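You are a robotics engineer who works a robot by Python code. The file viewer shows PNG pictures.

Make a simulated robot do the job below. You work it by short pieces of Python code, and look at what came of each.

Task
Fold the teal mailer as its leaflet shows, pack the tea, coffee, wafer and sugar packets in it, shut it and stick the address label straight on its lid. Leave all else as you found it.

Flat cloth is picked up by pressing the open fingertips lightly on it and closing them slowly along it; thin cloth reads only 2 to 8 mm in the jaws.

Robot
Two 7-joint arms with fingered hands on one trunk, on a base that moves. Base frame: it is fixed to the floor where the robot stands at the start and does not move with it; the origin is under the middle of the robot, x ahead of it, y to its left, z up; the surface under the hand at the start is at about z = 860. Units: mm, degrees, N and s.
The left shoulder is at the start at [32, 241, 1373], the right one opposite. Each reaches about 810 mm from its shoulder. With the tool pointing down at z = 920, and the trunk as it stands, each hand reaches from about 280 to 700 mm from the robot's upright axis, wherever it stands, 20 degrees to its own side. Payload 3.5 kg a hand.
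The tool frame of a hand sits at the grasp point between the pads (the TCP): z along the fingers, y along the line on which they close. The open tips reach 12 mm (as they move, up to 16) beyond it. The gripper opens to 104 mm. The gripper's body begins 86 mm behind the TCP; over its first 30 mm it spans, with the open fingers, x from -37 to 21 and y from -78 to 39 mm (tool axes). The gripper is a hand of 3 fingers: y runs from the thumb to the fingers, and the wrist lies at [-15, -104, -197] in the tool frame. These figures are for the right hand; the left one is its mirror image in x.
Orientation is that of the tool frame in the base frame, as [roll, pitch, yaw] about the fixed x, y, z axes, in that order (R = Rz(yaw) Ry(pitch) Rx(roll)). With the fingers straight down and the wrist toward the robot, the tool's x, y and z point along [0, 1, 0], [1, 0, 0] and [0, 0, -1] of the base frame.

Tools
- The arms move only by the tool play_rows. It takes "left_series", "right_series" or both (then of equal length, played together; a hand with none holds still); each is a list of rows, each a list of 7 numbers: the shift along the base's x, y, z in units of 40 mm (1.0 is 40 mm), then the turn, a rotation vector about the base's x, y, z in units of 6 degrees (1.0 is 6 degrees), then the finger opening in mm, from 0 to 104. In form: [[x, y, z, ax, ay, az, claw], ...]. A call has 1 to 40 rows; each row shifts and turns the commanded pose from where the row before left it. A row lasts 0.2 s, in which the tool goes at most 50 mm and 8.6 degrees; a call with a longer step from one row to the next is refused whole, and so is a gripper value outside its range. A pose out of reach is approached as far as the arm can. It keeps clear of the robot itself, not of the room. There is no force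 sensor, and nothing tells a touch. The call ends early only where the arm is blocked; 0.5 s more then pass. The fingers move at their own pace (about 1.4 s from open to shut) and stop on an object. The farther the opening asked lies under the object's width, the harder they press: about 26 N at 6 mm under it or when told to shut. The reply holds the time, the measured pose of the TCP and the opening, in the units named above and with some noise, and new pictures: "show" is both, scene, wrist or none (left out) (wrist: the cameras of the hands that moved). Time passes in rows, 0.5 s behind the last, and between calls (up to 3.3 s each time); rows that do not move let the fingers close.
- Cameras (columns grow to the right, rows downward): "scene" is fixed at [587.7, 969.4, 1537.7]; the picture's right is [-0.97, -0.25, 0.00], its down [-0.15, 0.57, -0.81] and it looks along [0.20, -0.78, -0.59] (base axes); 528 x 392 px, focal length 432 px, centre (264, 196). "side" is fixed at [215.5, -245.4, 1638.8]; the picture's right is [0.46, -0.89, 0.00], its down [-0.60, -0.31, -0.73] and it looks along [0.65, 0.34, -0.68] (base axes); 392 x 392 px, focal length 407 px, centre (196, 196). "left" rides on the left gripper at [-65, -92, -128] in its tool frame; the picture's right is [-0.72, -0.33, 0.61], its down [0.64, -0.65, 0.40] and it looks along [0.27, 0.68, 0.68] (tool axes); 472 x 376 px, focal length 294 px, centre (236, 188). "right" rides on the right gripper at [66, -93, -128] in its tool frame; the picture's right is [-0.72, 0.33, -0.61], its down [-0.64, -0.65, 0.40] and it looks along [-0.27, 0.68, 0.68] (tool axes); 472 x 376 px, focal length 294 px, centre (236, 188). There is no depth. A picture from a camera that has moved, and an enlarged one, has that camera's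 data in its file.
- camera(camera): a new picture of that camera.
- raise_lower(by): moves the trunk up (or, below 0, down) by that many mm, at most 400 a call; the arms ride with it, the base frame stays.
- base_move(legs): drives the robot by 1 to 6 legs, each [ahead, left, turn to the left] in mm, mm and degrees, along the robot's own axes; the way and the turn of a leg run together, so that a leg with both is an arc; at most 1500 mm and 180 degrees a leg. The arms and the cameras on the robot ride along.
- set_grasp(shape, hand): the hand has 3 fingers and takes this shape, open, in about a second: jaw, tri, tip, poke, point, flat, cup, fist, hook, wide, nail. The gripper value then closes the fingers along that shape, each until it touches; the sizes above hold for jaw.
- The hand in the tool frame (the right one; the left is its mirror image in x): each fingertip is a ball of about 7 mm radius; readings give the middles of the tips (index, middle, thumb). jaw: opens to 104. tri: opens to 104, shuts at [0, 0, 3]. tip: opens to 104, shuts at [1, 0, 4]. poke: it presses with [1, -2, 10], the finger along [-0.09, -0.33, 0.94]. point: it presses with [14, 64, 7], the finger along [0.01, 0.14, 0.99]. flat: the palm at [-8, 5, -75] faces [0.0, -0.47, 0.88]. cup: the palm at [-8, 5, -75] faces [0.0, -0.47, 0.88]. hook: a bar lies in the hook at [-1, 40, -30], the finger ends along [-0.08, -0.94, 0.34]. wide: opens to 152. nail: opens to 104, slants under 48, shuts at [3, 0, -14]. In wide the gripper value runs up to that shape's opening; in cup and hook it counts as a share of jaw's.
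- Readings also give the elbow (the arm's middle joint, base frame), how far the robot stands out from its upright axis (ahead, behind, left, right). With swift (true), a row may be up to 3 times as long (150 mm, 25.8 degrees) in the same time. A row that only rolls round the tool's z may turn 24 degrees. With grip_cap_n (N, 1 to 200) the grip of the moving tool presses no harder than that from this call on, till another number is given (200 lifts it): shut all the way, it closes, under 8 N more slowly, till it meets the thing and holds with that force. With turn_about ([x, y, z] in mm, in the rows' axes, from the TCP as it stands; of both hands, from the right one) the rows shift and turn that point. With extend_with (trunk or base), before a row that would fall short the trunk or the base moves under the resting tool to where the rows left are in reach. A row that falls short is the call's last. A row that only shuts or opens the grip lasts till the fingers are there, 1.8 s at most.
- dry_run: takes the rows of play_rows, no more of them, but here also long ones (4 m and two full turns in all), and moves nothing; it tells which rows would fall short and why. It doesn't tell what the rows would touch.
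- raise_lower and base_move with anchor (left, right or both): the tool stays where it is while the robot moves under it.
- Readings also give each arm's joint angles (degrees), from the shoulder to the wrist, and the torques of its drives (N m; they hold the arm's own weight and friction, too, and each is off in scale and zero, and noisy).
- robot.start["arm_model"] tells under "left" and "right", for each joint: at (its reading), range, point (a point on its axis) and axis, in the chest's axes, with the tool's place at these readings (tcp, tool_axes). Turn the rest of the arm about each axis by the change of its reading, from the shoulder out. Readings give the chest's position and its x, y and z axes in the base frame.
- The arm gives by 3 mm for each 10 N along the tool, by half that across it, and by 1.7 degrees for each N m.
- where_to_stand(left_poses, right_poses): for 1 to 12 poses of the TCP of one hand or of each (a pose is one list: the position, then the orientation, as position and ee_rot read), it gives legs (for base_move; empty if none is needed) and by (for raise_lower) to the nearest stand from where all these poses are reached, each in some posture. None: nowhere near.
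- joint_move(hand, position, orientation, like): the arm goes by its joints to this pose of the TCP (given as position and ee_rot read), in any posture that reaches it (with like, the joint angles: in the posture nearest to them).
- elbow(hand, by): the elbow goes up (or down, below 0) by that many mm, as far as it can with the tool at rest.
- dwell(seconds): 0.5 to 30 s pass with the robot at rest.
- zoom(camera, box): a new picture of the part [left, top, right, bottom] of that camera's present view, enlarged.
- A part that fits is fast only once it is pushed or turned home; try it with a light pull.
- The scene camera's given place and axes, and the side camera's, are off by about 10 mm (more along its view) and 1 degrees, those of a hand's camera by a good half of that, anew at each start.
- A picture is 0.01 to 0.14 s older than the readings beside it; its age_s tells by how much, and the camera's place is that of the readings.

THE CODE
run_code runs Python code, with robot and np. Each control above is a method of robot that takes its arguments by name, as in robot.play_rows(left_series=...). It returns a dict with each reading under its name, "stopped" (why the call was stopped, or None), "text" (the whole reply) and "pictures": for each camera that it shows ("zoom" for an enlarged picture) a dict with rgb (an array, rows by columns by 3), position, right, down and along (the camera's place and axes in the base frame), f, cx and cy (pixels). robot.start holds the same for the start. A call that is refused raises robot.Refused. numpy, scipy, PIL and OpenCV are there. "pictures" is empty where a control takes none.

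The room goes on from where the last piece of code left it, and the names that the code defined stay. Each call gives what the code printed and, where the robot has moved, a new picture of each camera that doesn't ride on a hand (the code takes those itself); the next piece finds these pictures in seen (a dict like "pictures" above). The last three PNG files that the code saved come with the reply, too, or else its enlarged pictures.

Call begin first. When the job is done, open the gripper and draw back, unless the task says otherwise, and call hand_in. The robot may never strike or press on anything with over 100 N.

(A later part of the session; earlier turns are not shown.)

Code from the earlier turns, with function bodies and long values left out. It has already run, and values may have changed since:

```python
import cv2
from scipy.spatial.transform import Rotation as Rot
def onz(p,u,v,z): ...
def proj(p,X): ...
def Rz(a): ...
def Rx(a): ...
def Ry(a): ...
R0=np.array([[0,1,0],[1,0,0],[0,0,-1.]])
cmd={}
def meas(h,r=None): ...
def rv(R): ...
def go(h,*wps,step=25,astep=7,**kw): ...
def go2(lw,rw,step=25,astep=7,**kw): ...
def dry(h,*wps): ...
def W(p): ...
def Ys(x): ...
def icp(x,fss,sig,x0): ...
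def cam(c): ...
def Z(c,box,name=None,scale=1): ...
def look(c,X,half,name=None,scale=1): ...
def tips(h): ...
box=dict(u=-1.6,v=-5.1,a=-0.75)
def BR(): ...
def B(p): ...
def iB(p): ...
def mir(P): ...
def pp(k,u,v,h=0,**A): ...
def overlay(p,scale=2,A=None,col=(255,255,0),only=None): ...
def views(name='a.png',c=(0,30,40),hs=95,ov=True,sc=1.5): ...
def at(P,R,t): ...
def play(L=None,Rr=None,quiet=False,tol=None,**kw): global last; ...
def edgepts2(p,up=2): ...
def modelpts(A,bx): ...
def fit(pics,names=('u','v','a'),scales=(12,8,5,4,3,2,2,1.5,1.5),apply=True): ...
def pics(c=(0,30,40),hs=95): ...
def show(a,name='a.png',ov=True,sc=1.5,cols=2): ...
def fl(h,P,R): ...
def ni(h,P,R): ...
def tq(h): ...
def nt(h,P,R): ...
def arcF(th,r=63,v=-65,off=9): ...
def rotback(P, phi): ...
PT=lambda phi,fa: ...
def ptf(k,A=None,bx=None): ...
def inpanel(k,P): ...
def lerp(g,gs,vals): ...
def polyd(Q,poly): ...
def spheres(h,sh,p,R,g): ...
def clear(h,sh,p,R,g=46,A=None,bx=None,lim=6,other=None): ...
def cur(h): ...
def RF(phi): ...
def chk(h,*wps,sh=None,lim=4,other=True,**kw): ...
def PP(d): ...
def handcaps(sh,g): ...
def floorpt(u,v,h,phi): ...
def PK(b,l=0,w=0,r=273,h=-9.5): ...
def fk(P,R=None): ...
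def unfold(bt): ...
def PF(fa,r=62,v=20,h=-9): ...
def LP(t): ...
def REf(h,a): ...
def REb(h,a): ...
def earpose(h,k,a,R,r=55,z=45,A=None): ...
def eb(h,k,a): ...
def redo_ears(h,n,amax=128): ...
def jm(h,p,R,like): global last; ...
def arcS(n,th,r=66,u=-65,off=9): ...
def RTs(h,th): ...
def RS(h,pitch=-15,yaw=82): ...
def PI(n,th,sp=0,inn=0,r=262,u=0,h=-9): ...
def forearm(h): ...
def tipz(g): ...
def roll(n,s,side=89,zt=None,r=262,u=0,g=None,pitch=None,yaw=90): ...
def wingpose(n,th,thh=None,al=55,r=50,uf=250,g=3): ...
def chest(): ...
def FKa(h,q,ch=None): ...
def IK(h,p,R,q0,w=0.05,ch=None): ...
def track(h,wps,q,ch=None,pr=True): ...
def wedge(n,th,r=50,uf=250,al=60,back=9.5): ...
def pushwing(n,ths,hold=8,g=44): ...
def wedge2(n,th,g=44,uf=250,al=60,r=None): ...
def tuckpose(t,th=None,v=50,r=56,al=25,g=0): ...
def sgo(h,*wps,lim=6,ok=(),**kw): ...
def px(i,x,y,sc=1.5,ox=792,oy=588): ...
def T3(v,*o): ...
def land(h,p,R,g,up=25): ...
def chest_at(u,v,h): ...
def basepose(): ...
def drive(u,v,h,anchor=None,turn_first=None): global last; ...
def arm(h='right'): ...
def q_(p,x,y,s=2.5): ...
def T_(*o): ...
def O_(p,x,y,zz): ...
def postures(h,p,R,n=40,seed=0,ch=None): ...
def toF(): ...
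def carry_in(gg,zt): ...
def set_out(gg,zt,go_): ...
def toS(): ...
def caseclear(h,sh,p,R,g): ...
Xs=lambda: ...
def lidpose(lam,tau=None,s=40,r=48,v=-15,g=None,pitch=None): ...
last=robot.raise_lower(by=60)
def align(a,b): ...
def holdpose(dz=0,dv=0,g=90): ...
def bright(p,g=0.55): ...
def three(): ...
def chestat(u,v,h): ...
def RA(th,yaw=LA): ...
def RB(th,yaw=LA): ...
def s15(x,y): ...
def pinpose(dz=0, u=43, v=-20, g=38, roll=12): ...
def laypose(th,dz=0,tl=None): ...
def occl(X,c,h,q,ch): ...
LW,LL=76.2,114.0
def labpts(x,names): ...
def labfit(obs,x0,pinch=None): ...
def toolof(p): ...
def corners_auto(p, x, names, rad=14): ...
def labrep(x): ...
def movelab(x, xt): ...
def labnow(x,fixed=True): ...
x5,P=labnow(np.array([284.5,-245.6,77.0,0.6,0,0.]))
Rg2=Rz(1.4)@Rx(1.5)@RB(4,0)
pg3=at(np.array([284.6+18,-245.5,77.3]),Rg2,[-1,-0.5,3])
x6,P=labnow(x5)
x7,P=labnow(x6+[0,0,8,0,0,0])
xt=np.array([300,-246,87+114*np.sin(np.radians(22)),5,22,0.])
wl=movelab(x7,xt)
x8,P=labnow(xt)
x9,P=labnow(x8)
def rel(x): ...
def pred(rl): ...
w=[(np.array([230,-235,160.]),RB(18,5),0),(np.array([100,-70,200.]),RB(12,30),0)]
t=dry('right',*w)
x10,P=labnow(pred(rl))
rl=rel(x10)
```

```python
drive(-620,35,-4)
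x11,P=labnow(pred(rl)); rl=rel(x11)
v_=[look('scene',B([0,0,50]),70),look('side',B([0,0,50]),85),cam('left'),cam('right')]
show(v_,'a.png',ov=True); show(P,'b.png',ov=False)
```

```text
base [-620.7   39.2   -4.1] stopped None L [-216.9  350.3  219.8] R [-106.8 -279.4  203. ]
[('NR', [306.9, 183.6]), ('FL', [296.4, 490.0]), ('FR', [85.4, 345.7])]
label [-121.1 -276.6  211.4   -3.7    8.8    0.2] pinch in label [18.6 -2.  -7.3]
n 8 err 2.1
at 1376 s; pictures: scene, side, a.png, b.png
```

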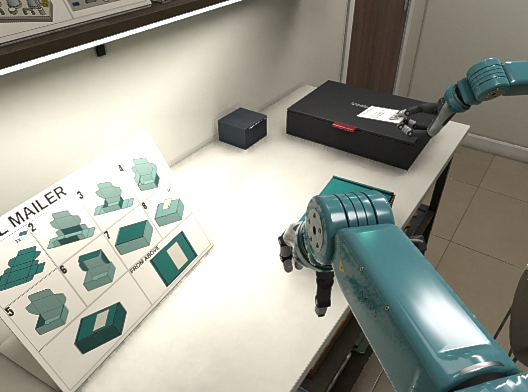

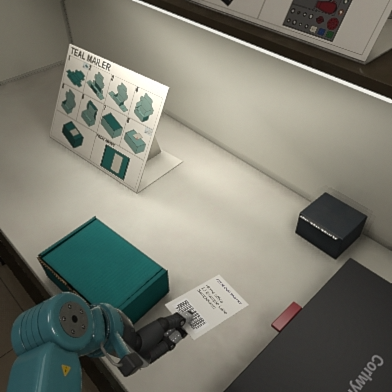

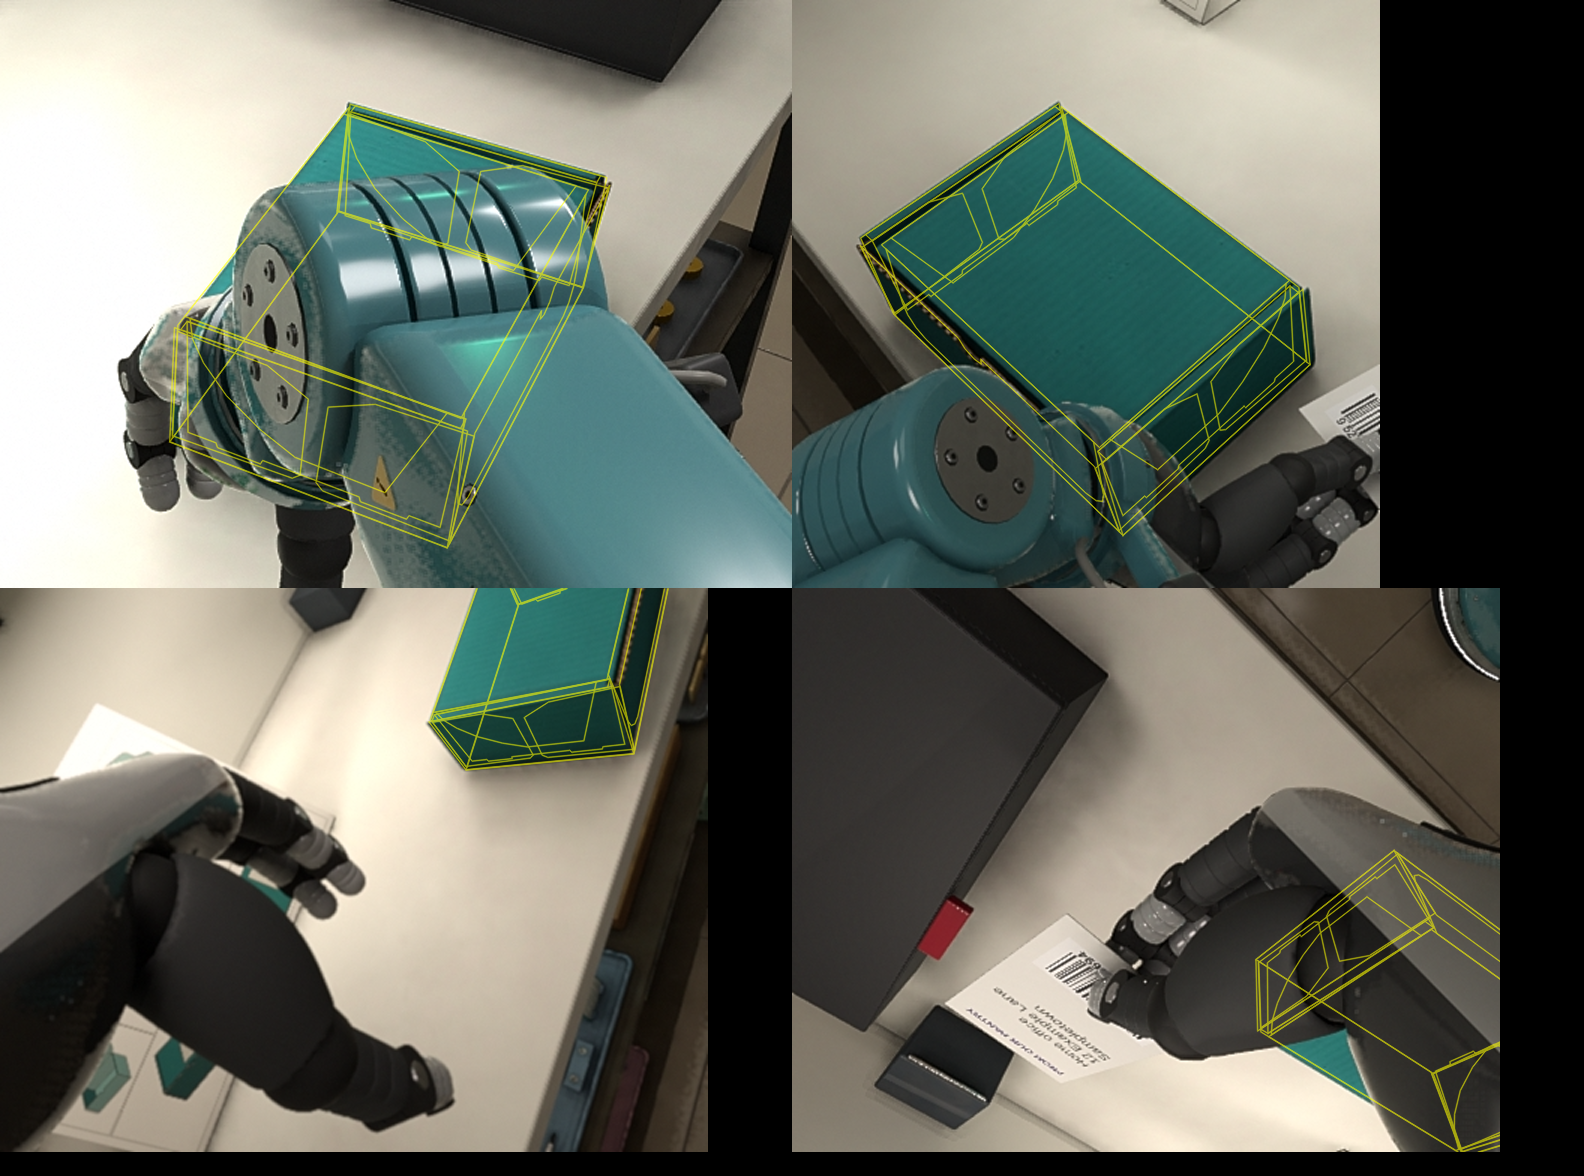

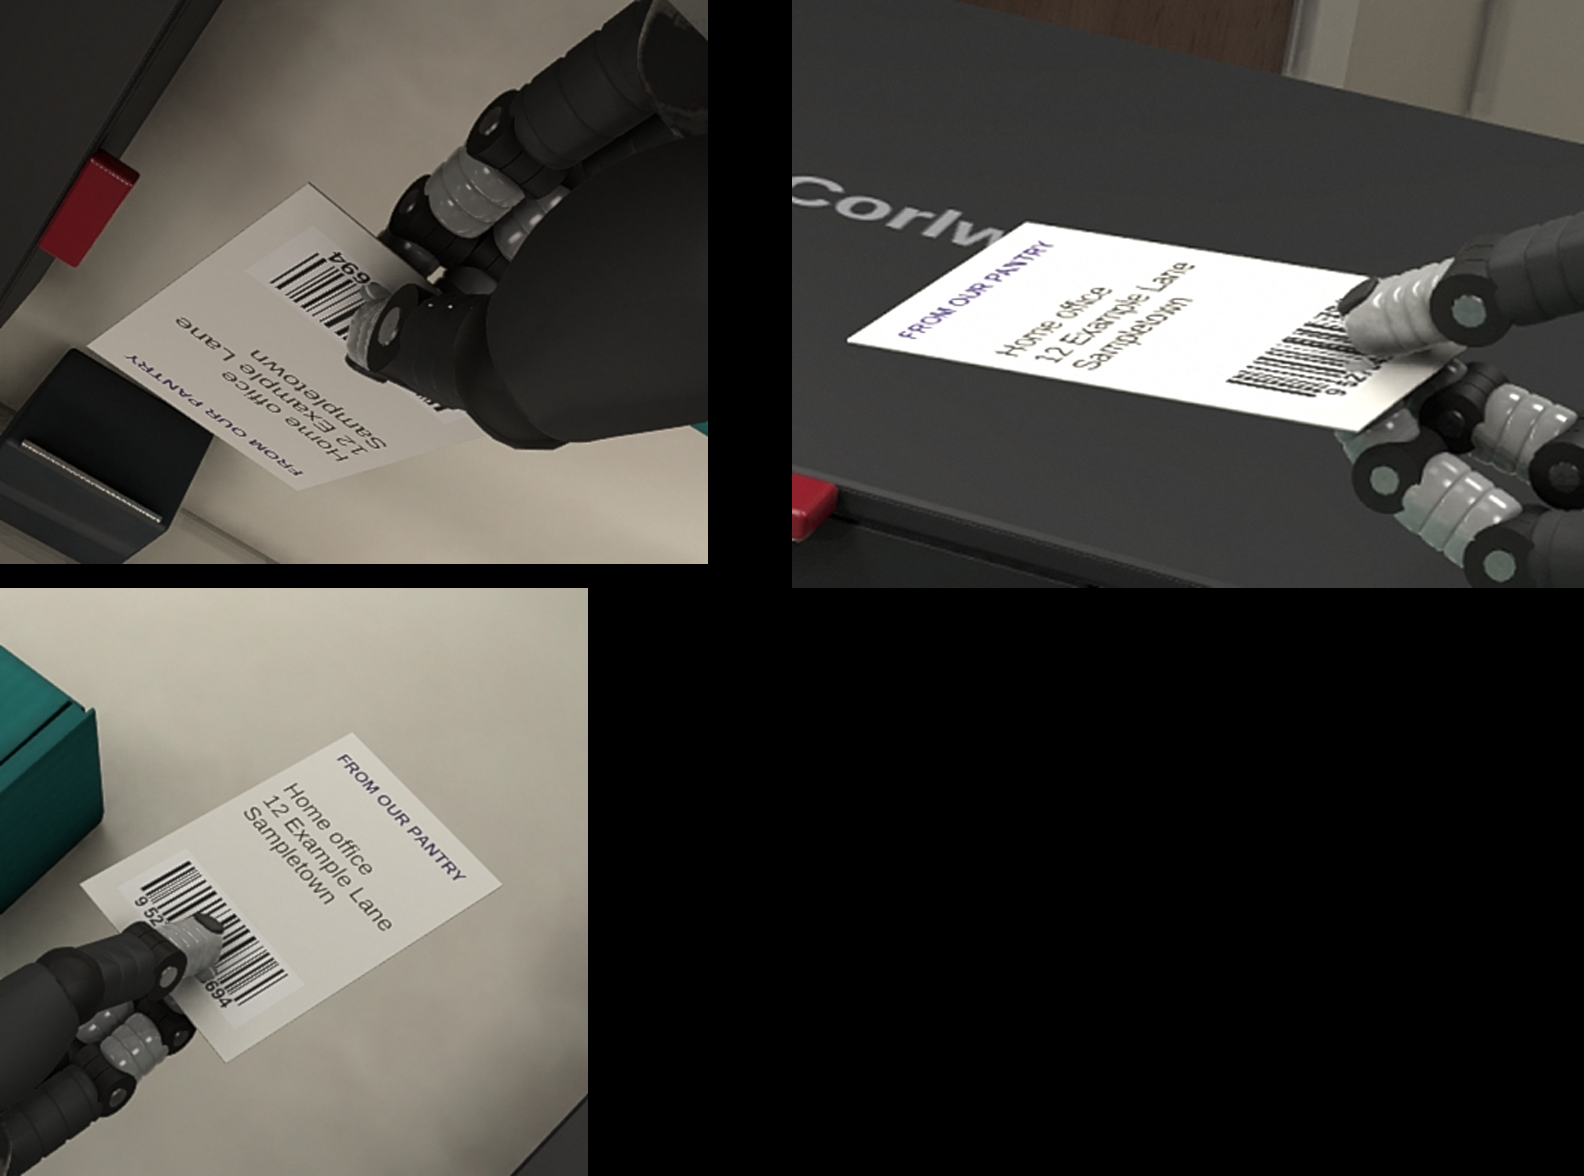

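```python
print(dict(box))
vb=[look('side',B([0,0,50]),85)]
# lid corners seen by the side camera
fit(v_[1:3],('u','v','a'),apply=False)
box.update(u=-110.3,v=-1.6,a=7.0)
xh,e=labfit(corners_auto(P[0],x11,['NR','FR','FL']),x11,meas('right')[0]+meas('right')[1]@np.array([0,-1,3.])); labrep(xh); rl=rel(xh)
def labtarget(tl,dz,uf=56.5,v=-20,yaw=0):
    a_=box['a']+yaw; Q=Rz(a_)@Ry(tl); F=B([uf,v,83+dz]); return np.r_[F-Q@np.array([LL,0,0]),a_,tl,0]
wr=movelab(xh,labtarget(21,22)); print(wr[0],clear('right','jaw',*movelab(xh,labtarget(21,0)),lim=30,other=('left','jaw',*pinpose(0))))
wrs=[((cmd['right'][0]+wr[0])/2+[0,0,15],Rot.from_rotvec(rv(wr[1]@cmd['right'][1].T)/2,degrees=True).as_matrix()@cmd['right'][1],0),wr]
pp_=pinpose(50); wls=[(np.array([-90,120,200.]),Rz(-70)@R0,38),pp_]
print(dry('right',*wrs)); print(dry('left',*wls)); print(chk('right',*wrs,lim=20), clear('left','jaw',*pp_,lim=30,other=('right','jaw',*wr)))
```

```text
{'u': -111.27608088617177, 'v': -0.6200162636337581, 'a': 6.864238115330163, 'phi': 0}
fit {'u': -112.0, 'v': -0.1, 'a': 7.6} [(275, 410), (180, 306)]
label [-115.1 -274.7  205.    -3.9    7.4    0.3] pinch in label [11.7 -4.2 -2.1]
[-149.1  -30.8  141.9] {'middletip/front': 27, 'index/front': 8, 'indextip/front': 27, 'middle/front': 8, 'middletip/lid': 15, 'index/lid': 11, 'indextip/lid': 15, 'middle/lid': 11, 'middletip/tuck': 21, 'index/tuck': 11, 'indextip/tuck': 21, 'middle/tuck': 11}
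every row is in reach
right fingertips at the last pose, as now bent (base frame): [[555.0, 161.0, 995.0], [559.0, 177.0, 994.0], [560.0, 166.0, 1005.0]]
every row is in reach
left fingertips at the last pose, as now bent (base frame): [[629.0, 106.0, 1000.0], [645.0, 104.0, 1003.0], [647.0, 192.0, 999.0]]
{} {}
at 1376 s; pictures: scene, side, 1578_zoom.png
```

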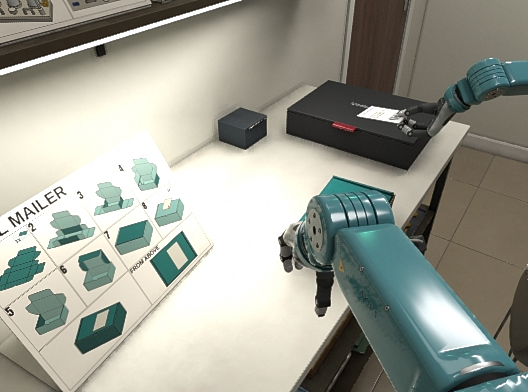

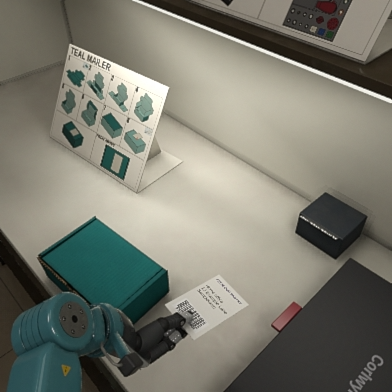

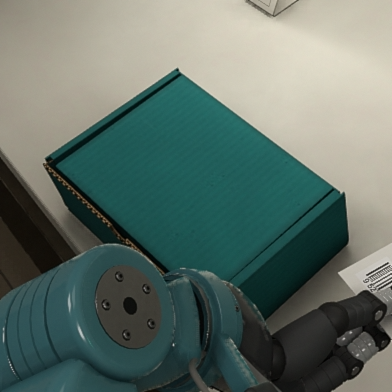

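```python
go2(wls,wrs,step=25,astep=5)
x12,P=labnow(pred(rl)); 
zl=cam('left'); zr_=cam('right')
show(P+[zl],'a.png',ov=False); show([zl,zr_,look('scene',B([0,0,70]),60),look('side',B([0,0,70]),75)],'b.png',ov=True)
print(np.round([iB(X) for X in labpts(x12,['NR','NL','FL','FR'])[0]],1))
```

```text
left p [-62.  -19.5 142.5] err [ 0.9 -3.7 -1.1] rerr [-0.1  0.1  0. ] gap 37.0 J [ 77.  17. -81.  76.  74. -49. -18.]
right p [-148.7  -28.4  140.4] err [ 0.4  2.4 -1.5] rerr [-0.1  0.3  0.2] gap 0.0 J [  61.   20.  -76.  112.   35.  -94. -110.]
[('NR', [301.1, 186.9]), ('FL', [290.7, 482.9]), ('FR', [84.1, 336.8])]
label [-157.6  -27.3  148.1    6.3   23.    -0.1] pinch in label [14.  -1.9 -4.8]
n 7 err 0.78
[[-50.5 -57.9 148.2]
 [-49.7  18.3 148. ]
 [ 55.3  17.1 103.4]
 [ 54.4 -59.1 103.6]]
at 1380 s; pictures: scene, side, a.png, b.png
```

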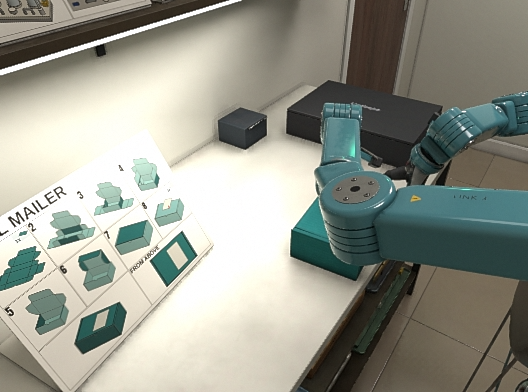

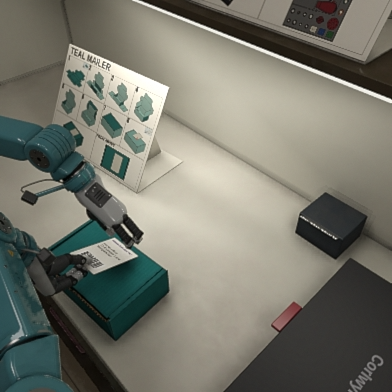

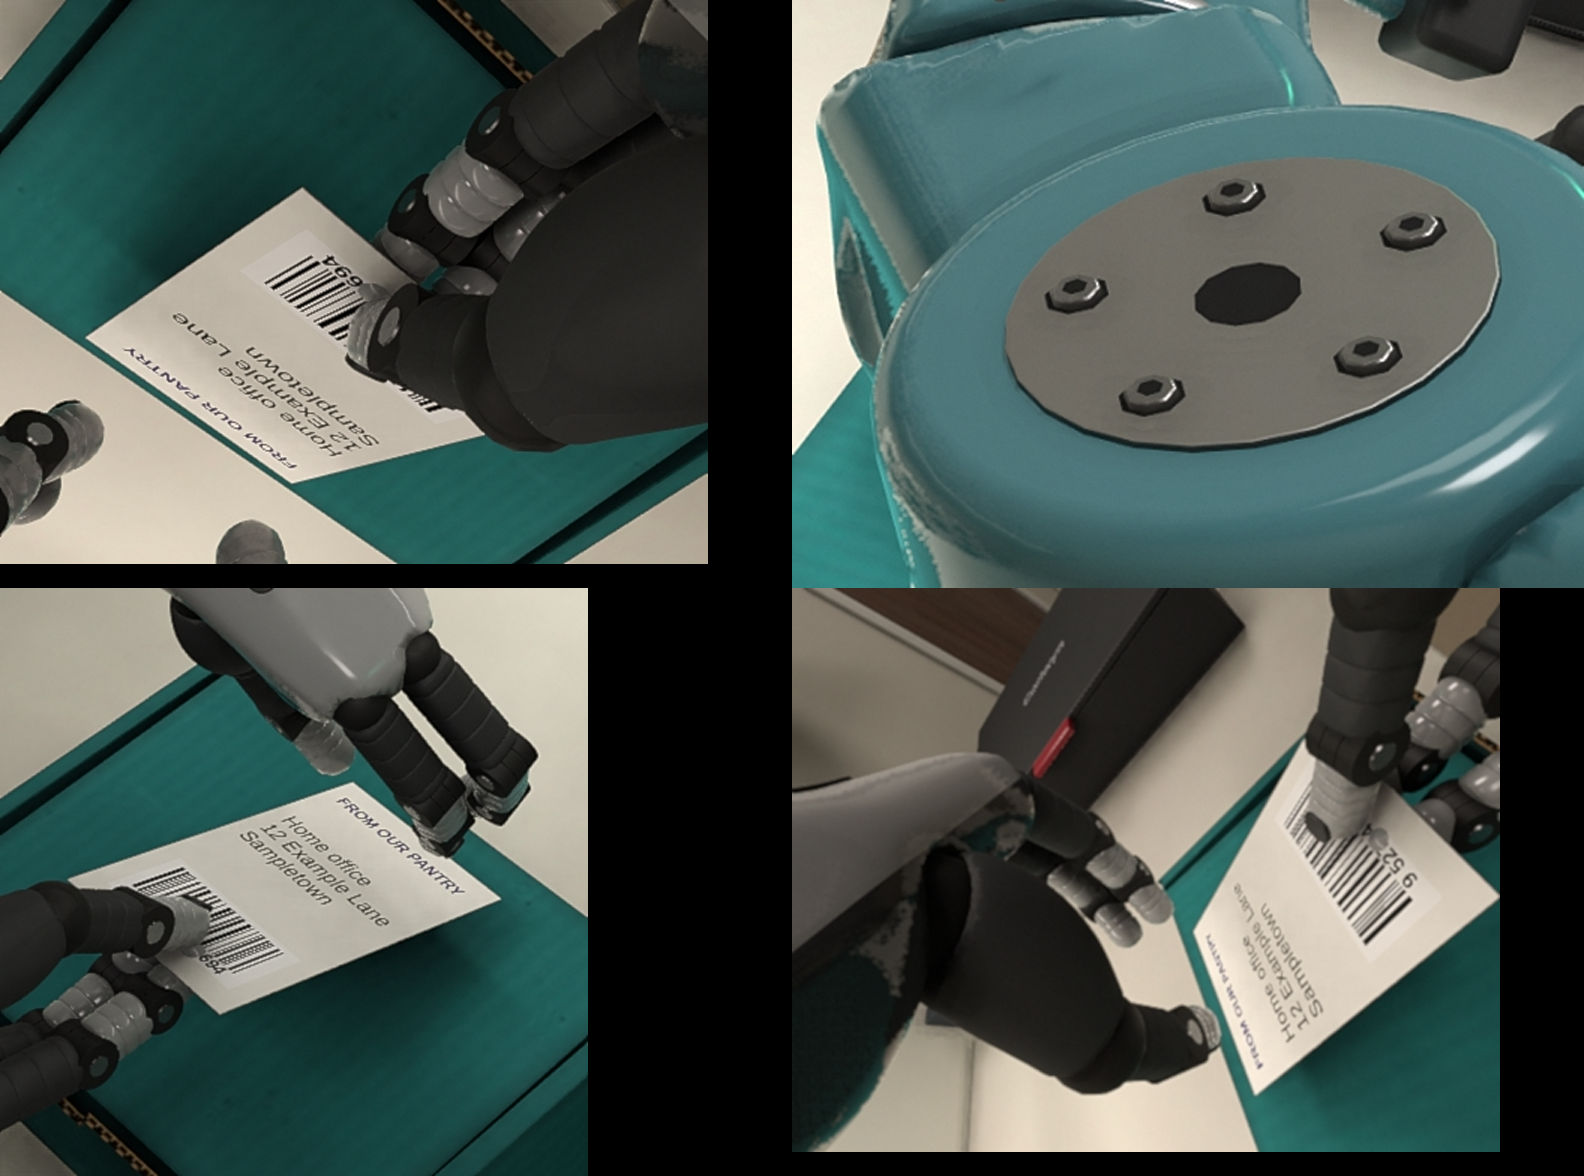

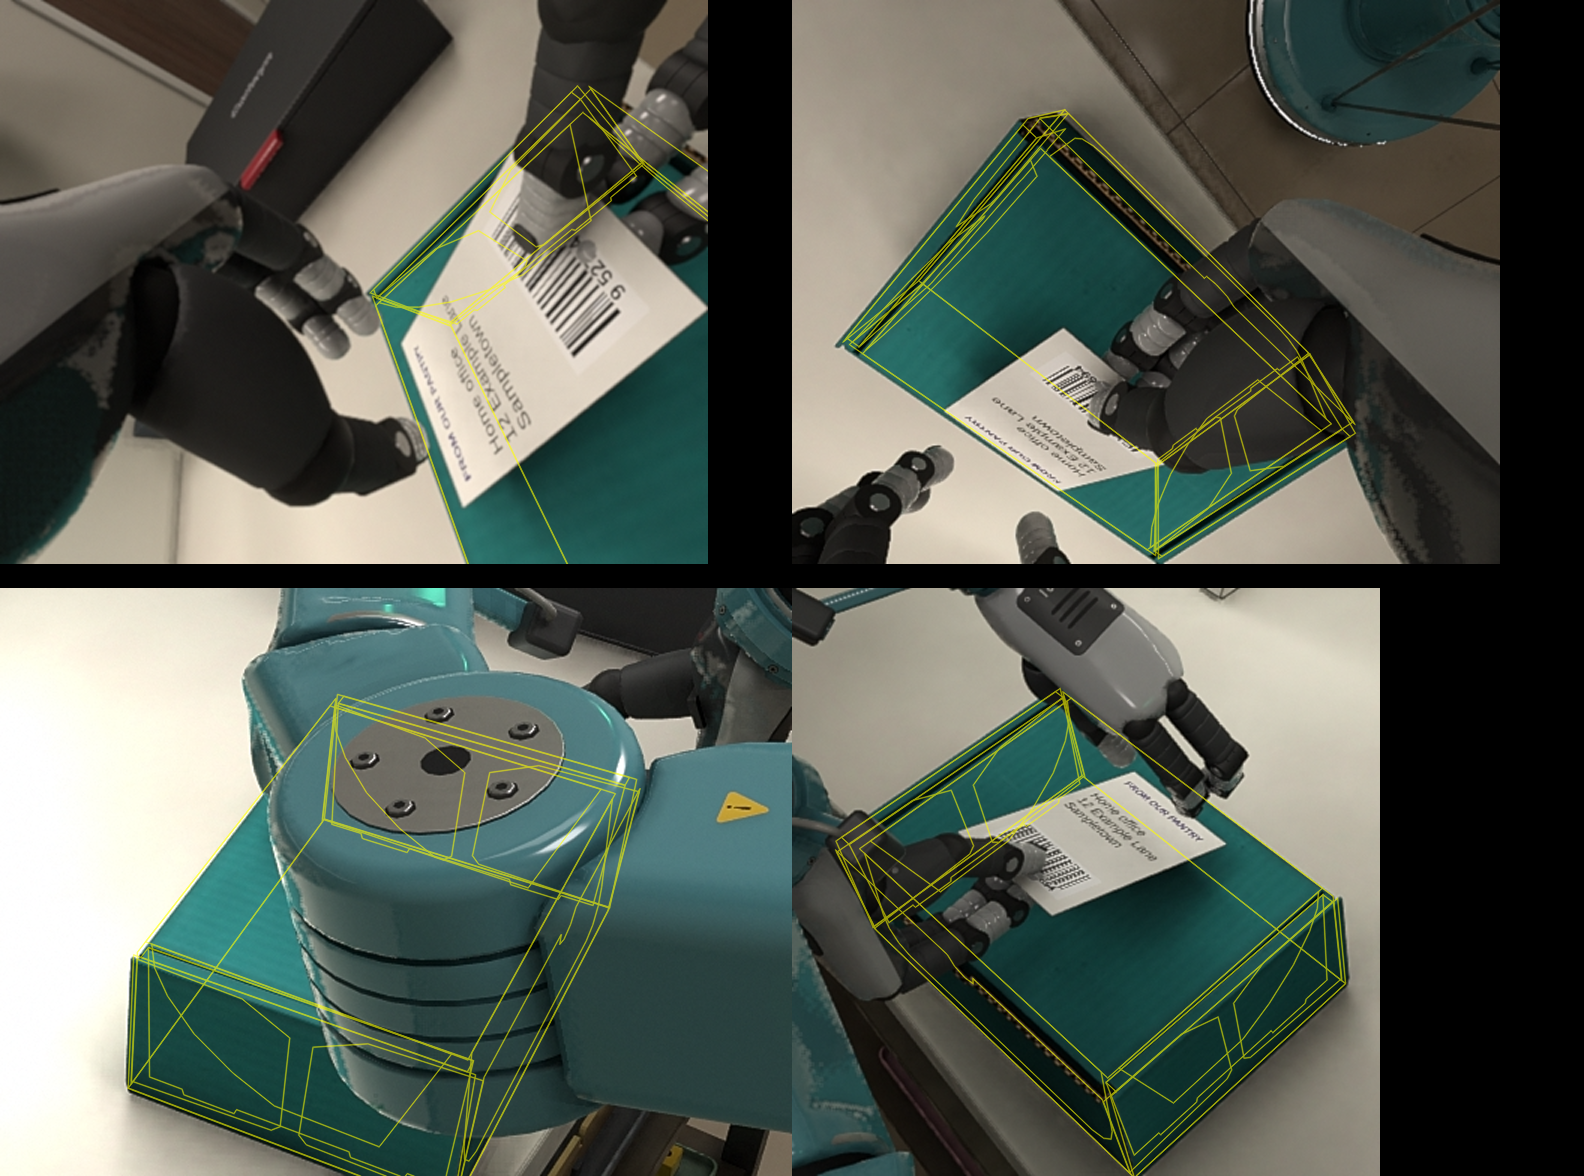

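```python
from scipy.ndimage import map_coordinates
def edgeline(p,A_,B_,zpl,sign=+1,rad=8,n=80,ch=0):
    # sub-pixel line near the projection of A_-B_; sign +1: brighter on the left-hand normal side given by outward point
    g=cv2.GaussianBlur(p['rgb'][...,ch].astype(np.float32),(0,0),0.7); P=[]
    for t in np.linspace(0,1,n):
        X=A_+t*(B_-A_)
        if (X-p['position'])@p['along']<30: continue
        c=np.array(proj(p,X)); d=np.array(proj(p,X+(B_-A_)*1e-3))-c; d/=np.linalg.norm(d); nn=np.array([-d[1],d[0]])
        s=np.arange(-rad,rad+.01,0.2); q=c+s[:,None]*nn
        if q.min()<1 or q[:,0].max()>g.shape[1]-2 or q[:,1].max()>g.shape[0]-2: continue
        dv=np.abs(np.gradient(map_coordinates(g,[q[:,1],q[:,0]],order=1))); k=dv.argmax()
        if dv[k]<2: continue
        w_=np.where((np.abs(s-s[k])<1.5),dv,0)**2; qq=c+(w_@s)/w_.sum()*nn; P.append(iB(onz(p,qq[0],qq[1],zpl)))
    P=np.array(P)[:,:2]; best=None; rng=np.random.default_rng(0)
    for it in range(300):
        u_,v_=P[rng.choice(len(P),2,replace=False)]; e=v_-u_
        if np.linalg.norm(e)<20: continue
        e/=np.linalg.norm(e); m=np.abs((P-u_)@[-e[1],e[0]])<0.35
        if best is None or m.sum()>best.sum(): best=m
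    Q=P[best]; c=Q.mean(0); e=np.linalg.svd(Q-c)[2][0]; a_=(np.degrees(np.arctan2(e[1],e[0]))+45)%90-45
    return c.round(1).tolist(),round(float(a_),2),int(best.sum())
zs_=look('side',B([0,0,70]),62)
for p in (zr_,zl,zs_):
    F=labpts(x12,['FL','FR'])[0]
    print(p['name'],'back edge',edgeline(p,B([78,100,81.5]),B([78,-100,81.5]),81.5,rad=4 if p is zr_ else 7),'label far',edgeline(p,F[0],F[1],103.5,rad=3 if p is zr_ else 7))
for p in (zr_,zs_):
    print(p['name'],'right gap',edgeline(p,B([70,-108,81.5]),B([-60,-108,81.5]),81.5,rad=6,ch=1))
```

```text
right back edge ([81.0, 8.8], -0.19, 48) label far ([55.1, -20.5], -0.73, 77)
left back edge ([78.4, -32.0], 0.49, 41) label far ([54.0, -18.9], -0.12, 76)
side back edge ([76.4, -32.3], 0.67, 40) label far ([53.3, -20.6], -0.5, 62)
right right gap ([-10.8, -111.5], -0.04, 58)
side right gap ([8.8, -110.0], 0.39, 75)
at 1380 s; pictures: 1591_zoom.png
```

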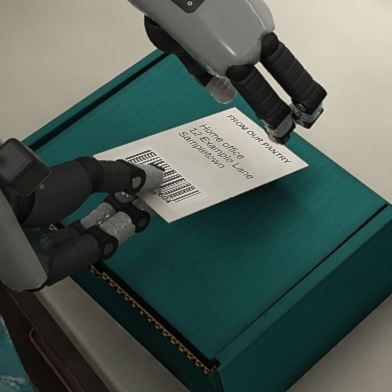

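```python
xa=labtarget(21,83.5-83+3,uf=57.6,v=-21.8,yaw=0.3); xb=labtarget(21,80.8-83,uf=57.6,v=-21.8,yaw=0.3)
wa=movelab(x12,xa); wb2=movelab(x12,xb); print(clear('right','jaw',*wb2,lim=30))
go2([pinpose(25)],[wa+(4,),wb2+(3,)],step=5)
def labhands(x,side=True):
    z=Z('right',(70,150,330,357)); zl=Z('left',(210,90,472,376)); o=corners_auto(z,x,['NR','FR','FL'],rad=16)+corners_auto(zl,x,['NL','FR','FL'],rad=20); P=[z,zl]
    q=look('side',labpts(x,['NR','FL'])[0].mean(0),50); P.append(q); o+=corners_auto(q,x,['NR','FR','FL','NL'])
    xn,e=labfit(o,x); print([(p['name'],n) for p,n,_ in o],round(e,2)); print('label',xn.round(1),'box',np.round([iB(X) for X in labpts(xn,['NR','NL','FL','FR'])[0]],1).tolist()); return xn,P
x13,P=labhands(xb); show(P+[cam('left')],'a.png',ov=False)
```

```text
{'middletip/front': 26, 'index/front': 3, 'indextip/front': 26, 'middle/front': 3, 'middletip/lid': 10, 'index/lid': 6, 'indextip/lid': 10, 'middle/lid': 6, 'middletip/tuck': 19, 'index/tuck': 6, 'indextip/tuck': 19, 'middle/tuck': 6}
left p [-62.8 -16.4 119. ] err [ 0.1 -0.6  0.4] rerr [-0.1  0.1  0. ] gap 37.0 J [ 75.  17. -82.  75.  72. -47. -20.]
right p [-147.6  -32.8  115.7] err [-0.4  0.2 -0.1] rerr [0.1 0.3 0.2] gap 0.0 J [  58.   22.  -78.  112.   30.  -90. -110.]
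[('right', 'NR'), ('right', 'FL'), ('right', 'FR'), ('left', 'NL'), ('left', 'FL'), ('left', 'FR'), ('side', 'NR'), ('side', 'NL'), ('side', 'FL'), ('side', 'FR')] 1.62
label [-156.9  -29.1  116.4    7.5   17.2   -0.5] box [[-49.1, -59.7, 116.7], [-50.0, 16.5, 116.0], [58.8, 17.6, 82.3], [59.8, -58.6, 83.0]]
at 1381 s; pictures: scene, side, a.png
```

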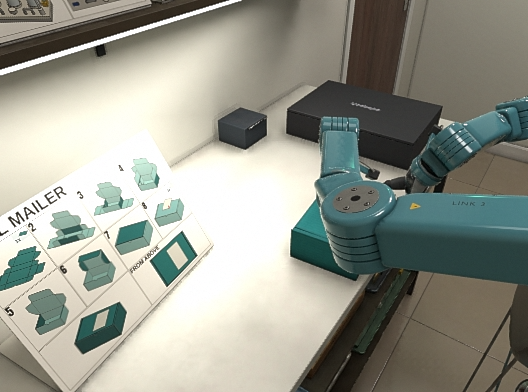

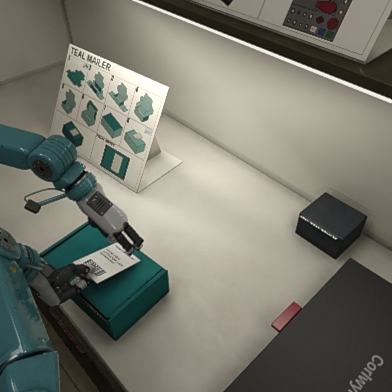

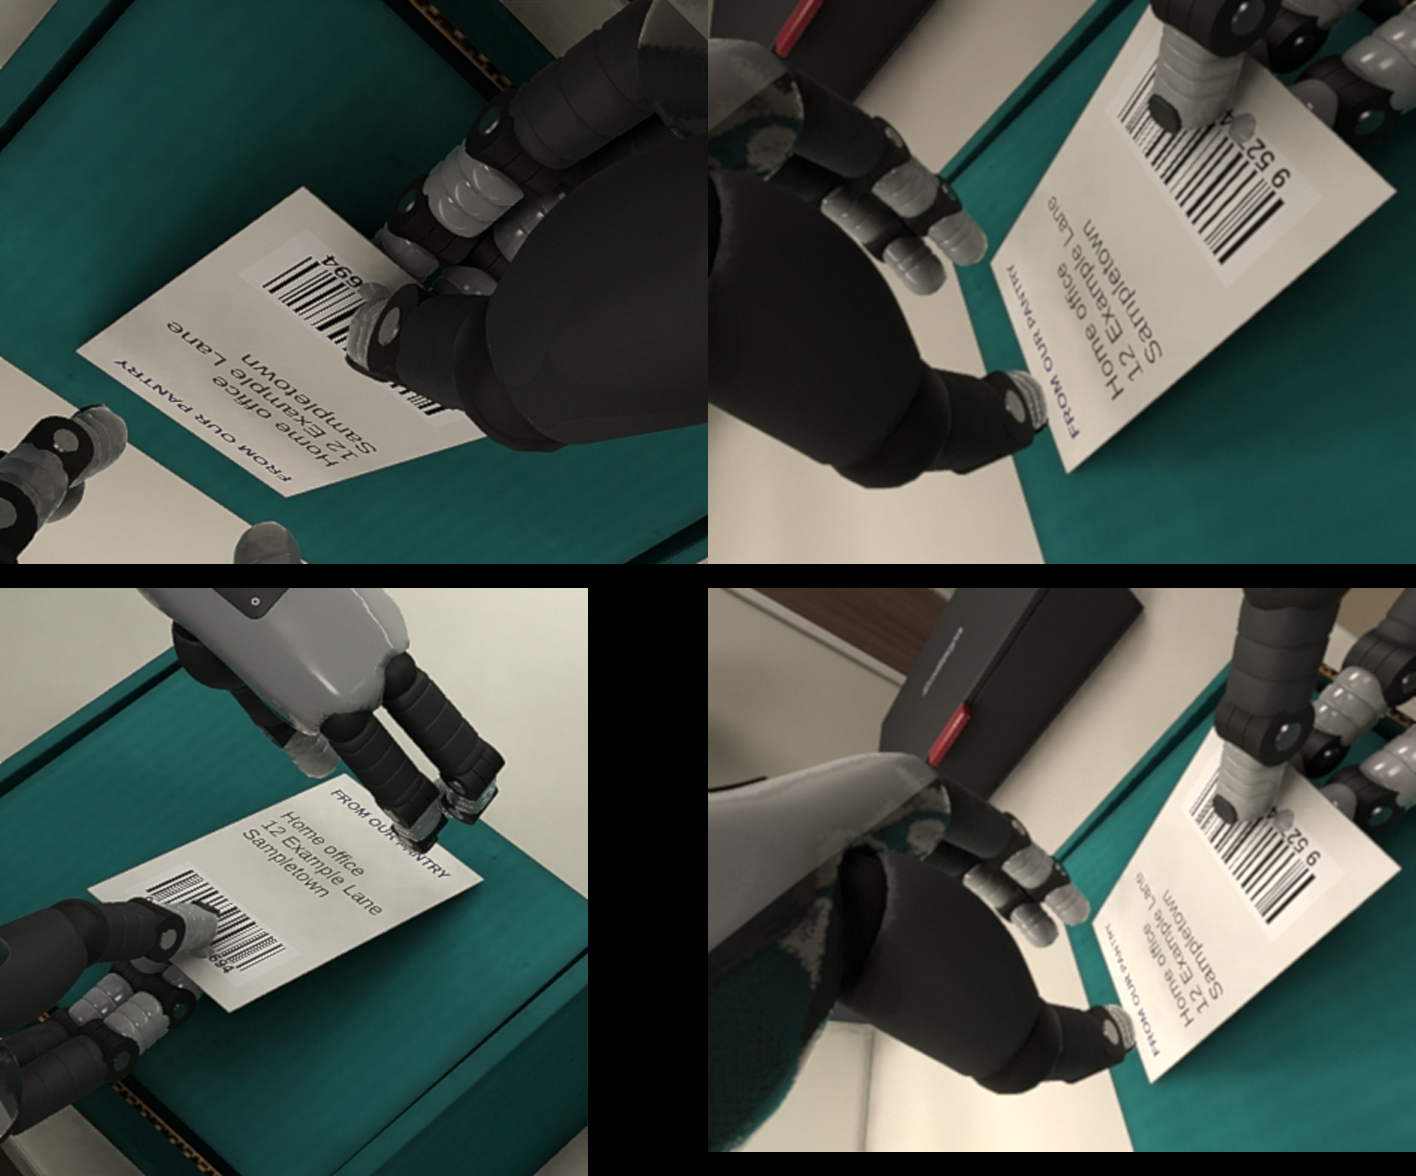

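```python
def relyaw(x,zf=82.6):
    for p in (cam('right'),cam('left'),look('side',B([0,0,70]),62)):
        F=labpts(x,['FL','FR'])[0]
        try: print(p['name'],'back edge',edgeline(p,B([78,100,82]),B([78,-100,82]),82,rad=5 if p['name']=='right' else 7),'label far',edgeline(p,F[0],F[1],zf,rad=3 if p['name']=='right' else 6))
        except Exception as e: print(p['name'],e)
relyaw(x13)
print('right tips',np.round([iB(t) for t in tips('right')],1).tolist(),'left tips',np.round([iB(t) for t in tips('left')],1).tolist())
def fingpose(u,z,th,g,v=-21.5):
    R=BR()@RB(th,0); return (at(B([u,v,z]),R,[-2.5,g/2+7,3.5]),R,g)
for a_ in [(-39,107,26,12),(-40,104,33,12),(-41,100,40,12),(-41,97,46,12),(-41,95,50,12),(-70,96,50,12)]:
    w_=fingpose(*a_); print(a_,clear('right','jaw',*w_,lim=25,other=('left','jaw',*pinpose(0))))
print(rv(cmd['right'][1]@(BR()@RB(26,0)).T))
```

```text
right back edge ([78.4, -21.8], -0.16, 51) label far ([60.2, -20.8], -0.08, 79)
left back edge ([77.5, -20.8], 0.32, 31) label far ([59.3, -23.3], 0.65, 68)
side back edge ([76.5, -66.5], 0.16, 27) label far ([57.9, -25.4], 0.36, 47)
right tips [[-39.3, -32.9, 108.8], [-40.6, -15.5, 108.8], [-35.8, -26.1, 120.2]] left tips [[43.7, -47.2, 114.9], [59.8, -45.6, 118.8], [42.9, 6.3, 115.2]]
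(-39, 107, 26, 12) {'index/front': 5, 'middle/front': 5, 'middletip/lid': 10, 'index/lid': 8, 'indextip/lid': 10, 'middle/lid': 8, 'middletip/tuck': 19, 'index/tuck': 8, 'indextip/tuck': 19, 'middle/tuck': 8}
(-40, 104, 33, 12) {'middletip/front': 23, 'index/front': 8, 'indextip/front': 23, 'middle/front': 8, 'middletip/lid': 8, 'index/lid': 8, 'indextip/lid': 8, 'middle/lid': 8, 'middletip/tuck': 16, 'index/tuck': 9, 'indextip/tuck': 16, 'middle/tuck': 9}
(-41, 100, 40, 12) {'middletip/front': 20, 'index/front': 8, 'indextip/front': 20, 'middle/front': 8, 'middletip/lid': 6, 'index/lid': 5, 'indextip/lid': 6, 'middle/lid': 5, 'middletip/tuck': 13, 'index/tuck': 8, 'indextip/tuck': 13, 'middle/tuck': 8}
(-41, 97, 46, 12) {'middletip/front': 19, 'index/front': 9, 'indextip/front': 19, 'middle/front': 9, 'middletip/lid': 4, 'index/lid': 4, 'indextip/lid': 4, 'middle/lid': 4, 'middletip/tuck': 12, 'index/tuck': 8, 'indextip/tuck': 12, 'middle/tuck': 8, 'wrist/otherhand': 23}
(-41, 95, 50, 12) {'middletip/front': 18, 'index/front': 9, 'indextip/front': 18, 'middle/front': 9, 'middletip/lid': 4, 'thumbtip/lid': 25, 'index/lid': 3, 'indextip/lid': 4, 'middle/lid': 3, 'middletip/tuck': 11, 'index/tuck': 7, 'indextip/tuck': 11, 'middle/tuck': 7, 'wrist/otherhand': 13}
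(-70, 96, 50, 12) {'middletip/front': 4, 'index/front': 4, 'indextip/front': 4, 'middle/front': 4, 'middletip/lid': 8, 'index/lid': 10, 'indextip/lid': 8, 'middle/lid': 10, 'middletip/tuck': 8, 'index/tuck': 10, 'indextip/tuck': 8, 'middle/tuck': 10}
[ 0.5 -2.5  0.6]
at 1381 s; pictures: 1600_zoom.png
```

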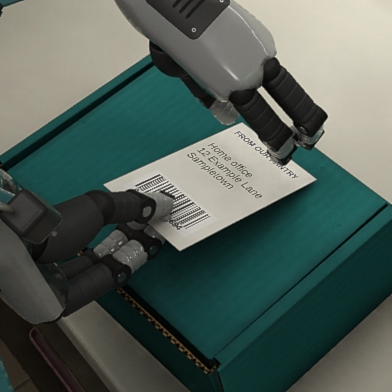

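```python
go('left',pinpose(9,u=44,v=-21.5)+(4,),pinpose(3.3,u=44,v=-21.5)+(4,))
f0=fingpose(-40,108,24,12,v=-24.2); f1=fingpose(-40.5,104,33,14,v=-24.2); f2=fingpose(-41,99.5,42,14,v=-24.2)
print(dry('right',f0,f1,f2))
go2([pinpose(3,u=44,v=-21.5)+(4,),pinpose(2,u=44,v=-21.5)+(3,),pinpose(1,u=44,v=-21.5)+(3,)],[f0+(4,),f1+(3,),f2+(3,)])
x14,P=labhands(labtarget(12,-0.4,uf=59.3,v=-20.6,yaw=0.5)); show(P+[cam('right')],'a.png',ov=False)
print('right tips',np.round([iB(t) for t in tips('right')],1).tolist(),'left tips',np.round([iB(t) for t in tips('left')],1).tolist())
```

```text
left p [-60.9 -16.7  99.7] err [0.8 0.4 2.8] rerr [-0.2 -0.   0. ] gap 38.7 J [ 74.  16. -84.  72.  73. -44. -21.]
every row is in reach
right fingertips at the last pose, as now bent (base frame): [[559.0, 157.0, 965.0], [563.0, 174.0, 964.0], [567.0, 162.0, 974.0]]
left p [-61.2 -17.7  99.7] err [ 0.5 -0.5  5.1] rerr [ 0.2 -0.2 -0. ] gap 39.5 J [ 74.  16. -84.  72.  73. -44. -21.]
right p [-140.9  -31.7  111. ] err [ 0.1  0.6 -1.2] rerr [-0.   0.1  0.2] gap 14.3 J [  63.   16.  -72.   98.   51.  -96. -119.]
[('right', 'NR'), ('right', 'FL'), ('right', 'FR'), ('left', 'NL'), ('left', 'FL'), ('left', 'FR'), ('side', 'NR'), ('side', 'NL'), ('side', 'FL'), ('side', 'FR')] 1.6
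label [-158.5  -30.9  105.9    7.8   11.2   -0.5] box [[-50.8, -61.3, 106.2], [-52.0, 14.9, 105.5], [59.8, 16.4, 83.3], [61.0, -59.8, 84.0]]
right tips [[-40.0, -32.0, 98.2], [-41.1, -15.8, 98.0], [-21.5, -26.3, 119.8]] left tips [[45.1, -48.6, 95.4], [61.2, -47.1, 99.4], [45.4, 4.8, 96.0]]
at 1386 s; pictures: scene, side, a.png
```

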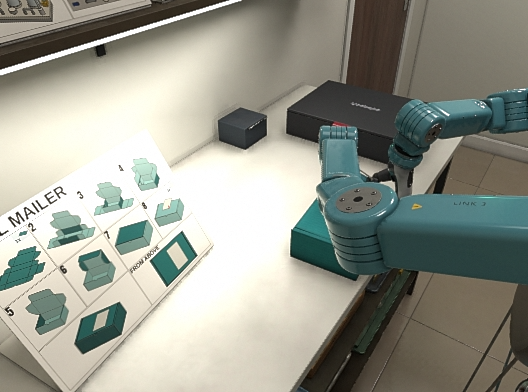

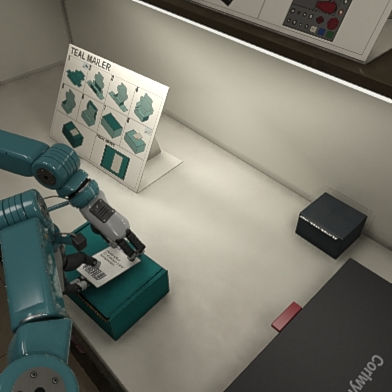

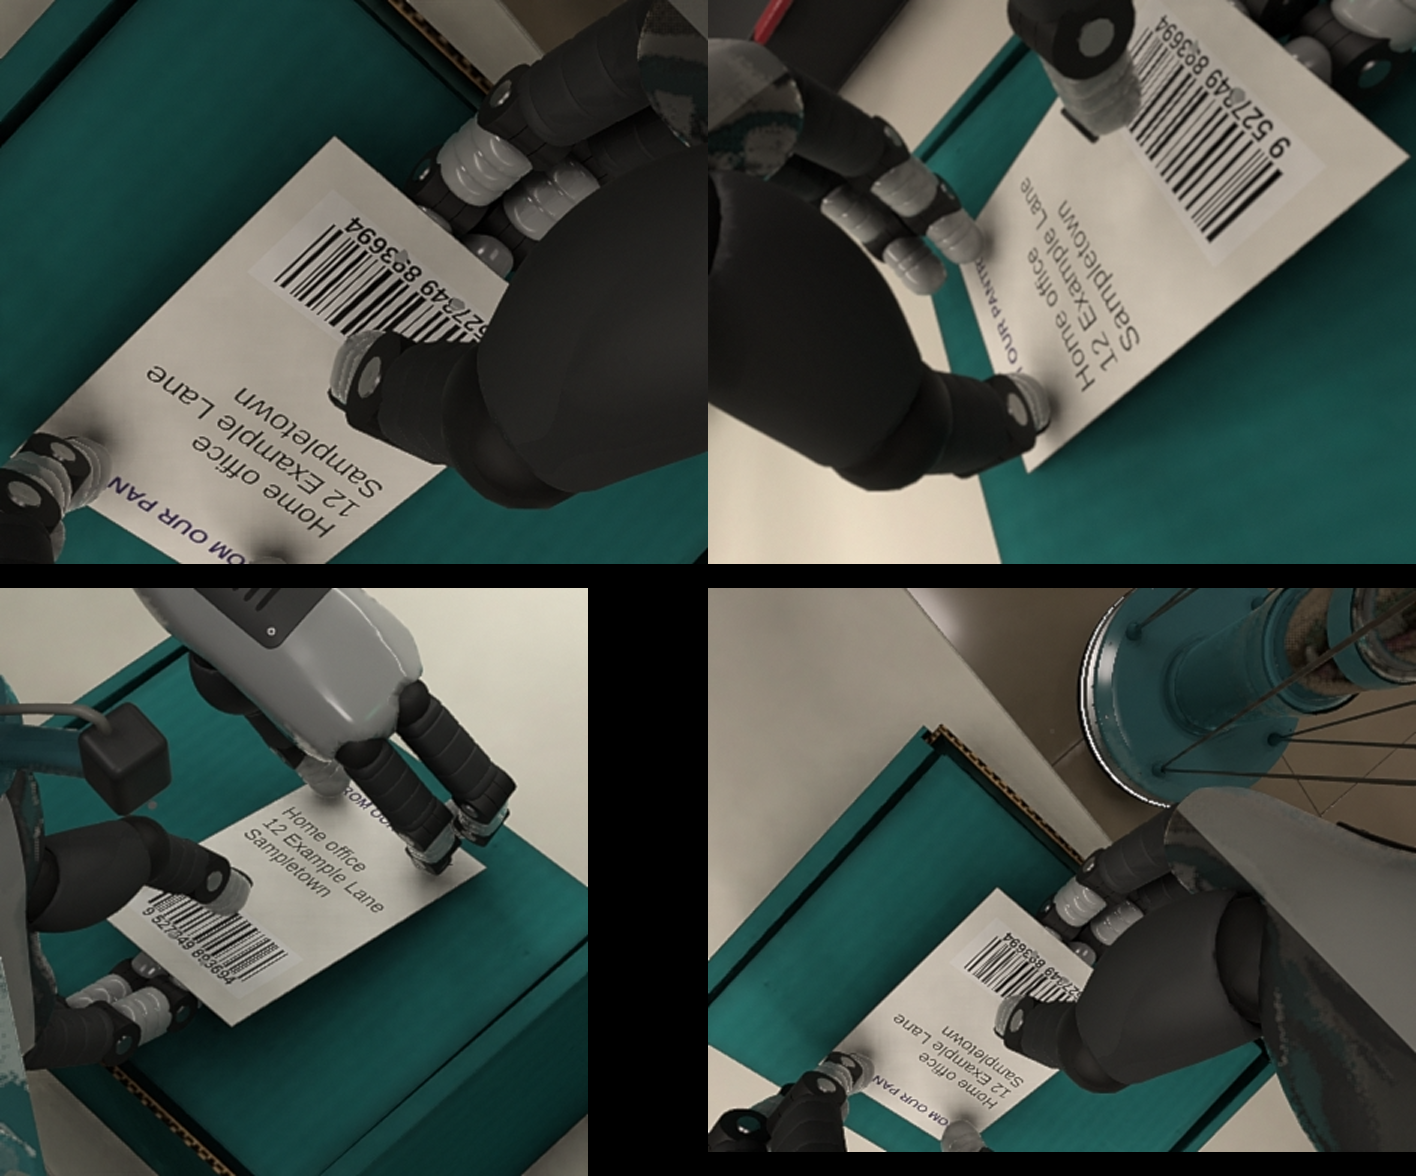

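```python
relyaw(x14,83.5)
f3=fingpose(-52,99,42,14,v=-24.2); f4=fingpose(-66,100,42,14,v=-24.2); f5=fingpose(-90,112,42,14,v=-24.2)
print(dry('right',f3,f4,f5),[clear('right','jaw',*f,lim=8) for f in (f3,f4,f5)])
go2([pinpose(1,u=44,v=-21.5)+(4,),pinpose(-1,u=44,v=-21.5)+(7,)],[f3+(4,),f4+(7,),f5+(4,)])
x15,P=labhands(labtarget(0,0,uf=60,v=-21.7,yaw=0.7)); show(P+[cam('right')],'a.png',ov=False)
print('left tips',np.round([iB(t) for t in tips('left')],1).tolist())
```

```text
right back edge ([80.3, -60.1], -0.13, 21) label far ([61.4, -18.3], 0.41, 51)
left back edge ([79.7, -15.2], 0.34, 23) label far ([60.9, -28.3], 1.07, 50)
side back edge ([76.3, -41.0], 0.43, 29) label far ([57.9, -48.9], 2.08, 18)
every row is in reach
right fingertips at the last pose, as now bent (base frame): [[506.0, 171.0, 971.0], [510.0, 188.0, 971.0], [526.0, 172.0, 993.0]] [{'index/front': 6, 'middle/front': 6, 'middletip/lid': 6, 'index/lid': 5, 'indextip/lid': 6, 'middle/lid': 5, 'middletip/tuck': 6, 'index/tuck': 6, 'indextip/tuck': 6, 'middle/tuck': 6}, {'middletip/front': 5, 'index/front': 5, 'indextip/front': 5, 'middle/front': 5}, {}]
left p [-64.2 -18.1  95.3] err [-2.4 -0.9  2.7] rerr [ 0.1 -0.1  0.1] gap 38.4 J [ 73.  16. -84.  72.  72. -44. -21.]
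right p [-190.6  -37.7  123.1] err [-1.   0.6 -1.6] rerr [ 0.  -0.   0.3] gap 14.8 J [  60.   19.  -72.  110.   51. -102. -112.]
[('right', 'NR'), ('left', 'NL'), ('left', 'FL'), ('left', 'FR'), ('side', 'NR'), ('side', 'NL'), ('side', 'FL'), ('side', 'FR')] 2.48
label [-161.2  -33.2   78.4    9.5   -2.3   -1.3] box [[-52.7, -63.2, 79.2], [-56.0, 12.9, 77.5], [57.8, 17.9, 82.0], [61.1, -58.2, 83.7]]
left tips [[42.2, -48.7, 91.1], [58.2, -47.1, 95.0], [41.4, 4.9, 92.0]]
at 1389 s; pictures: scene, side, a.png
```

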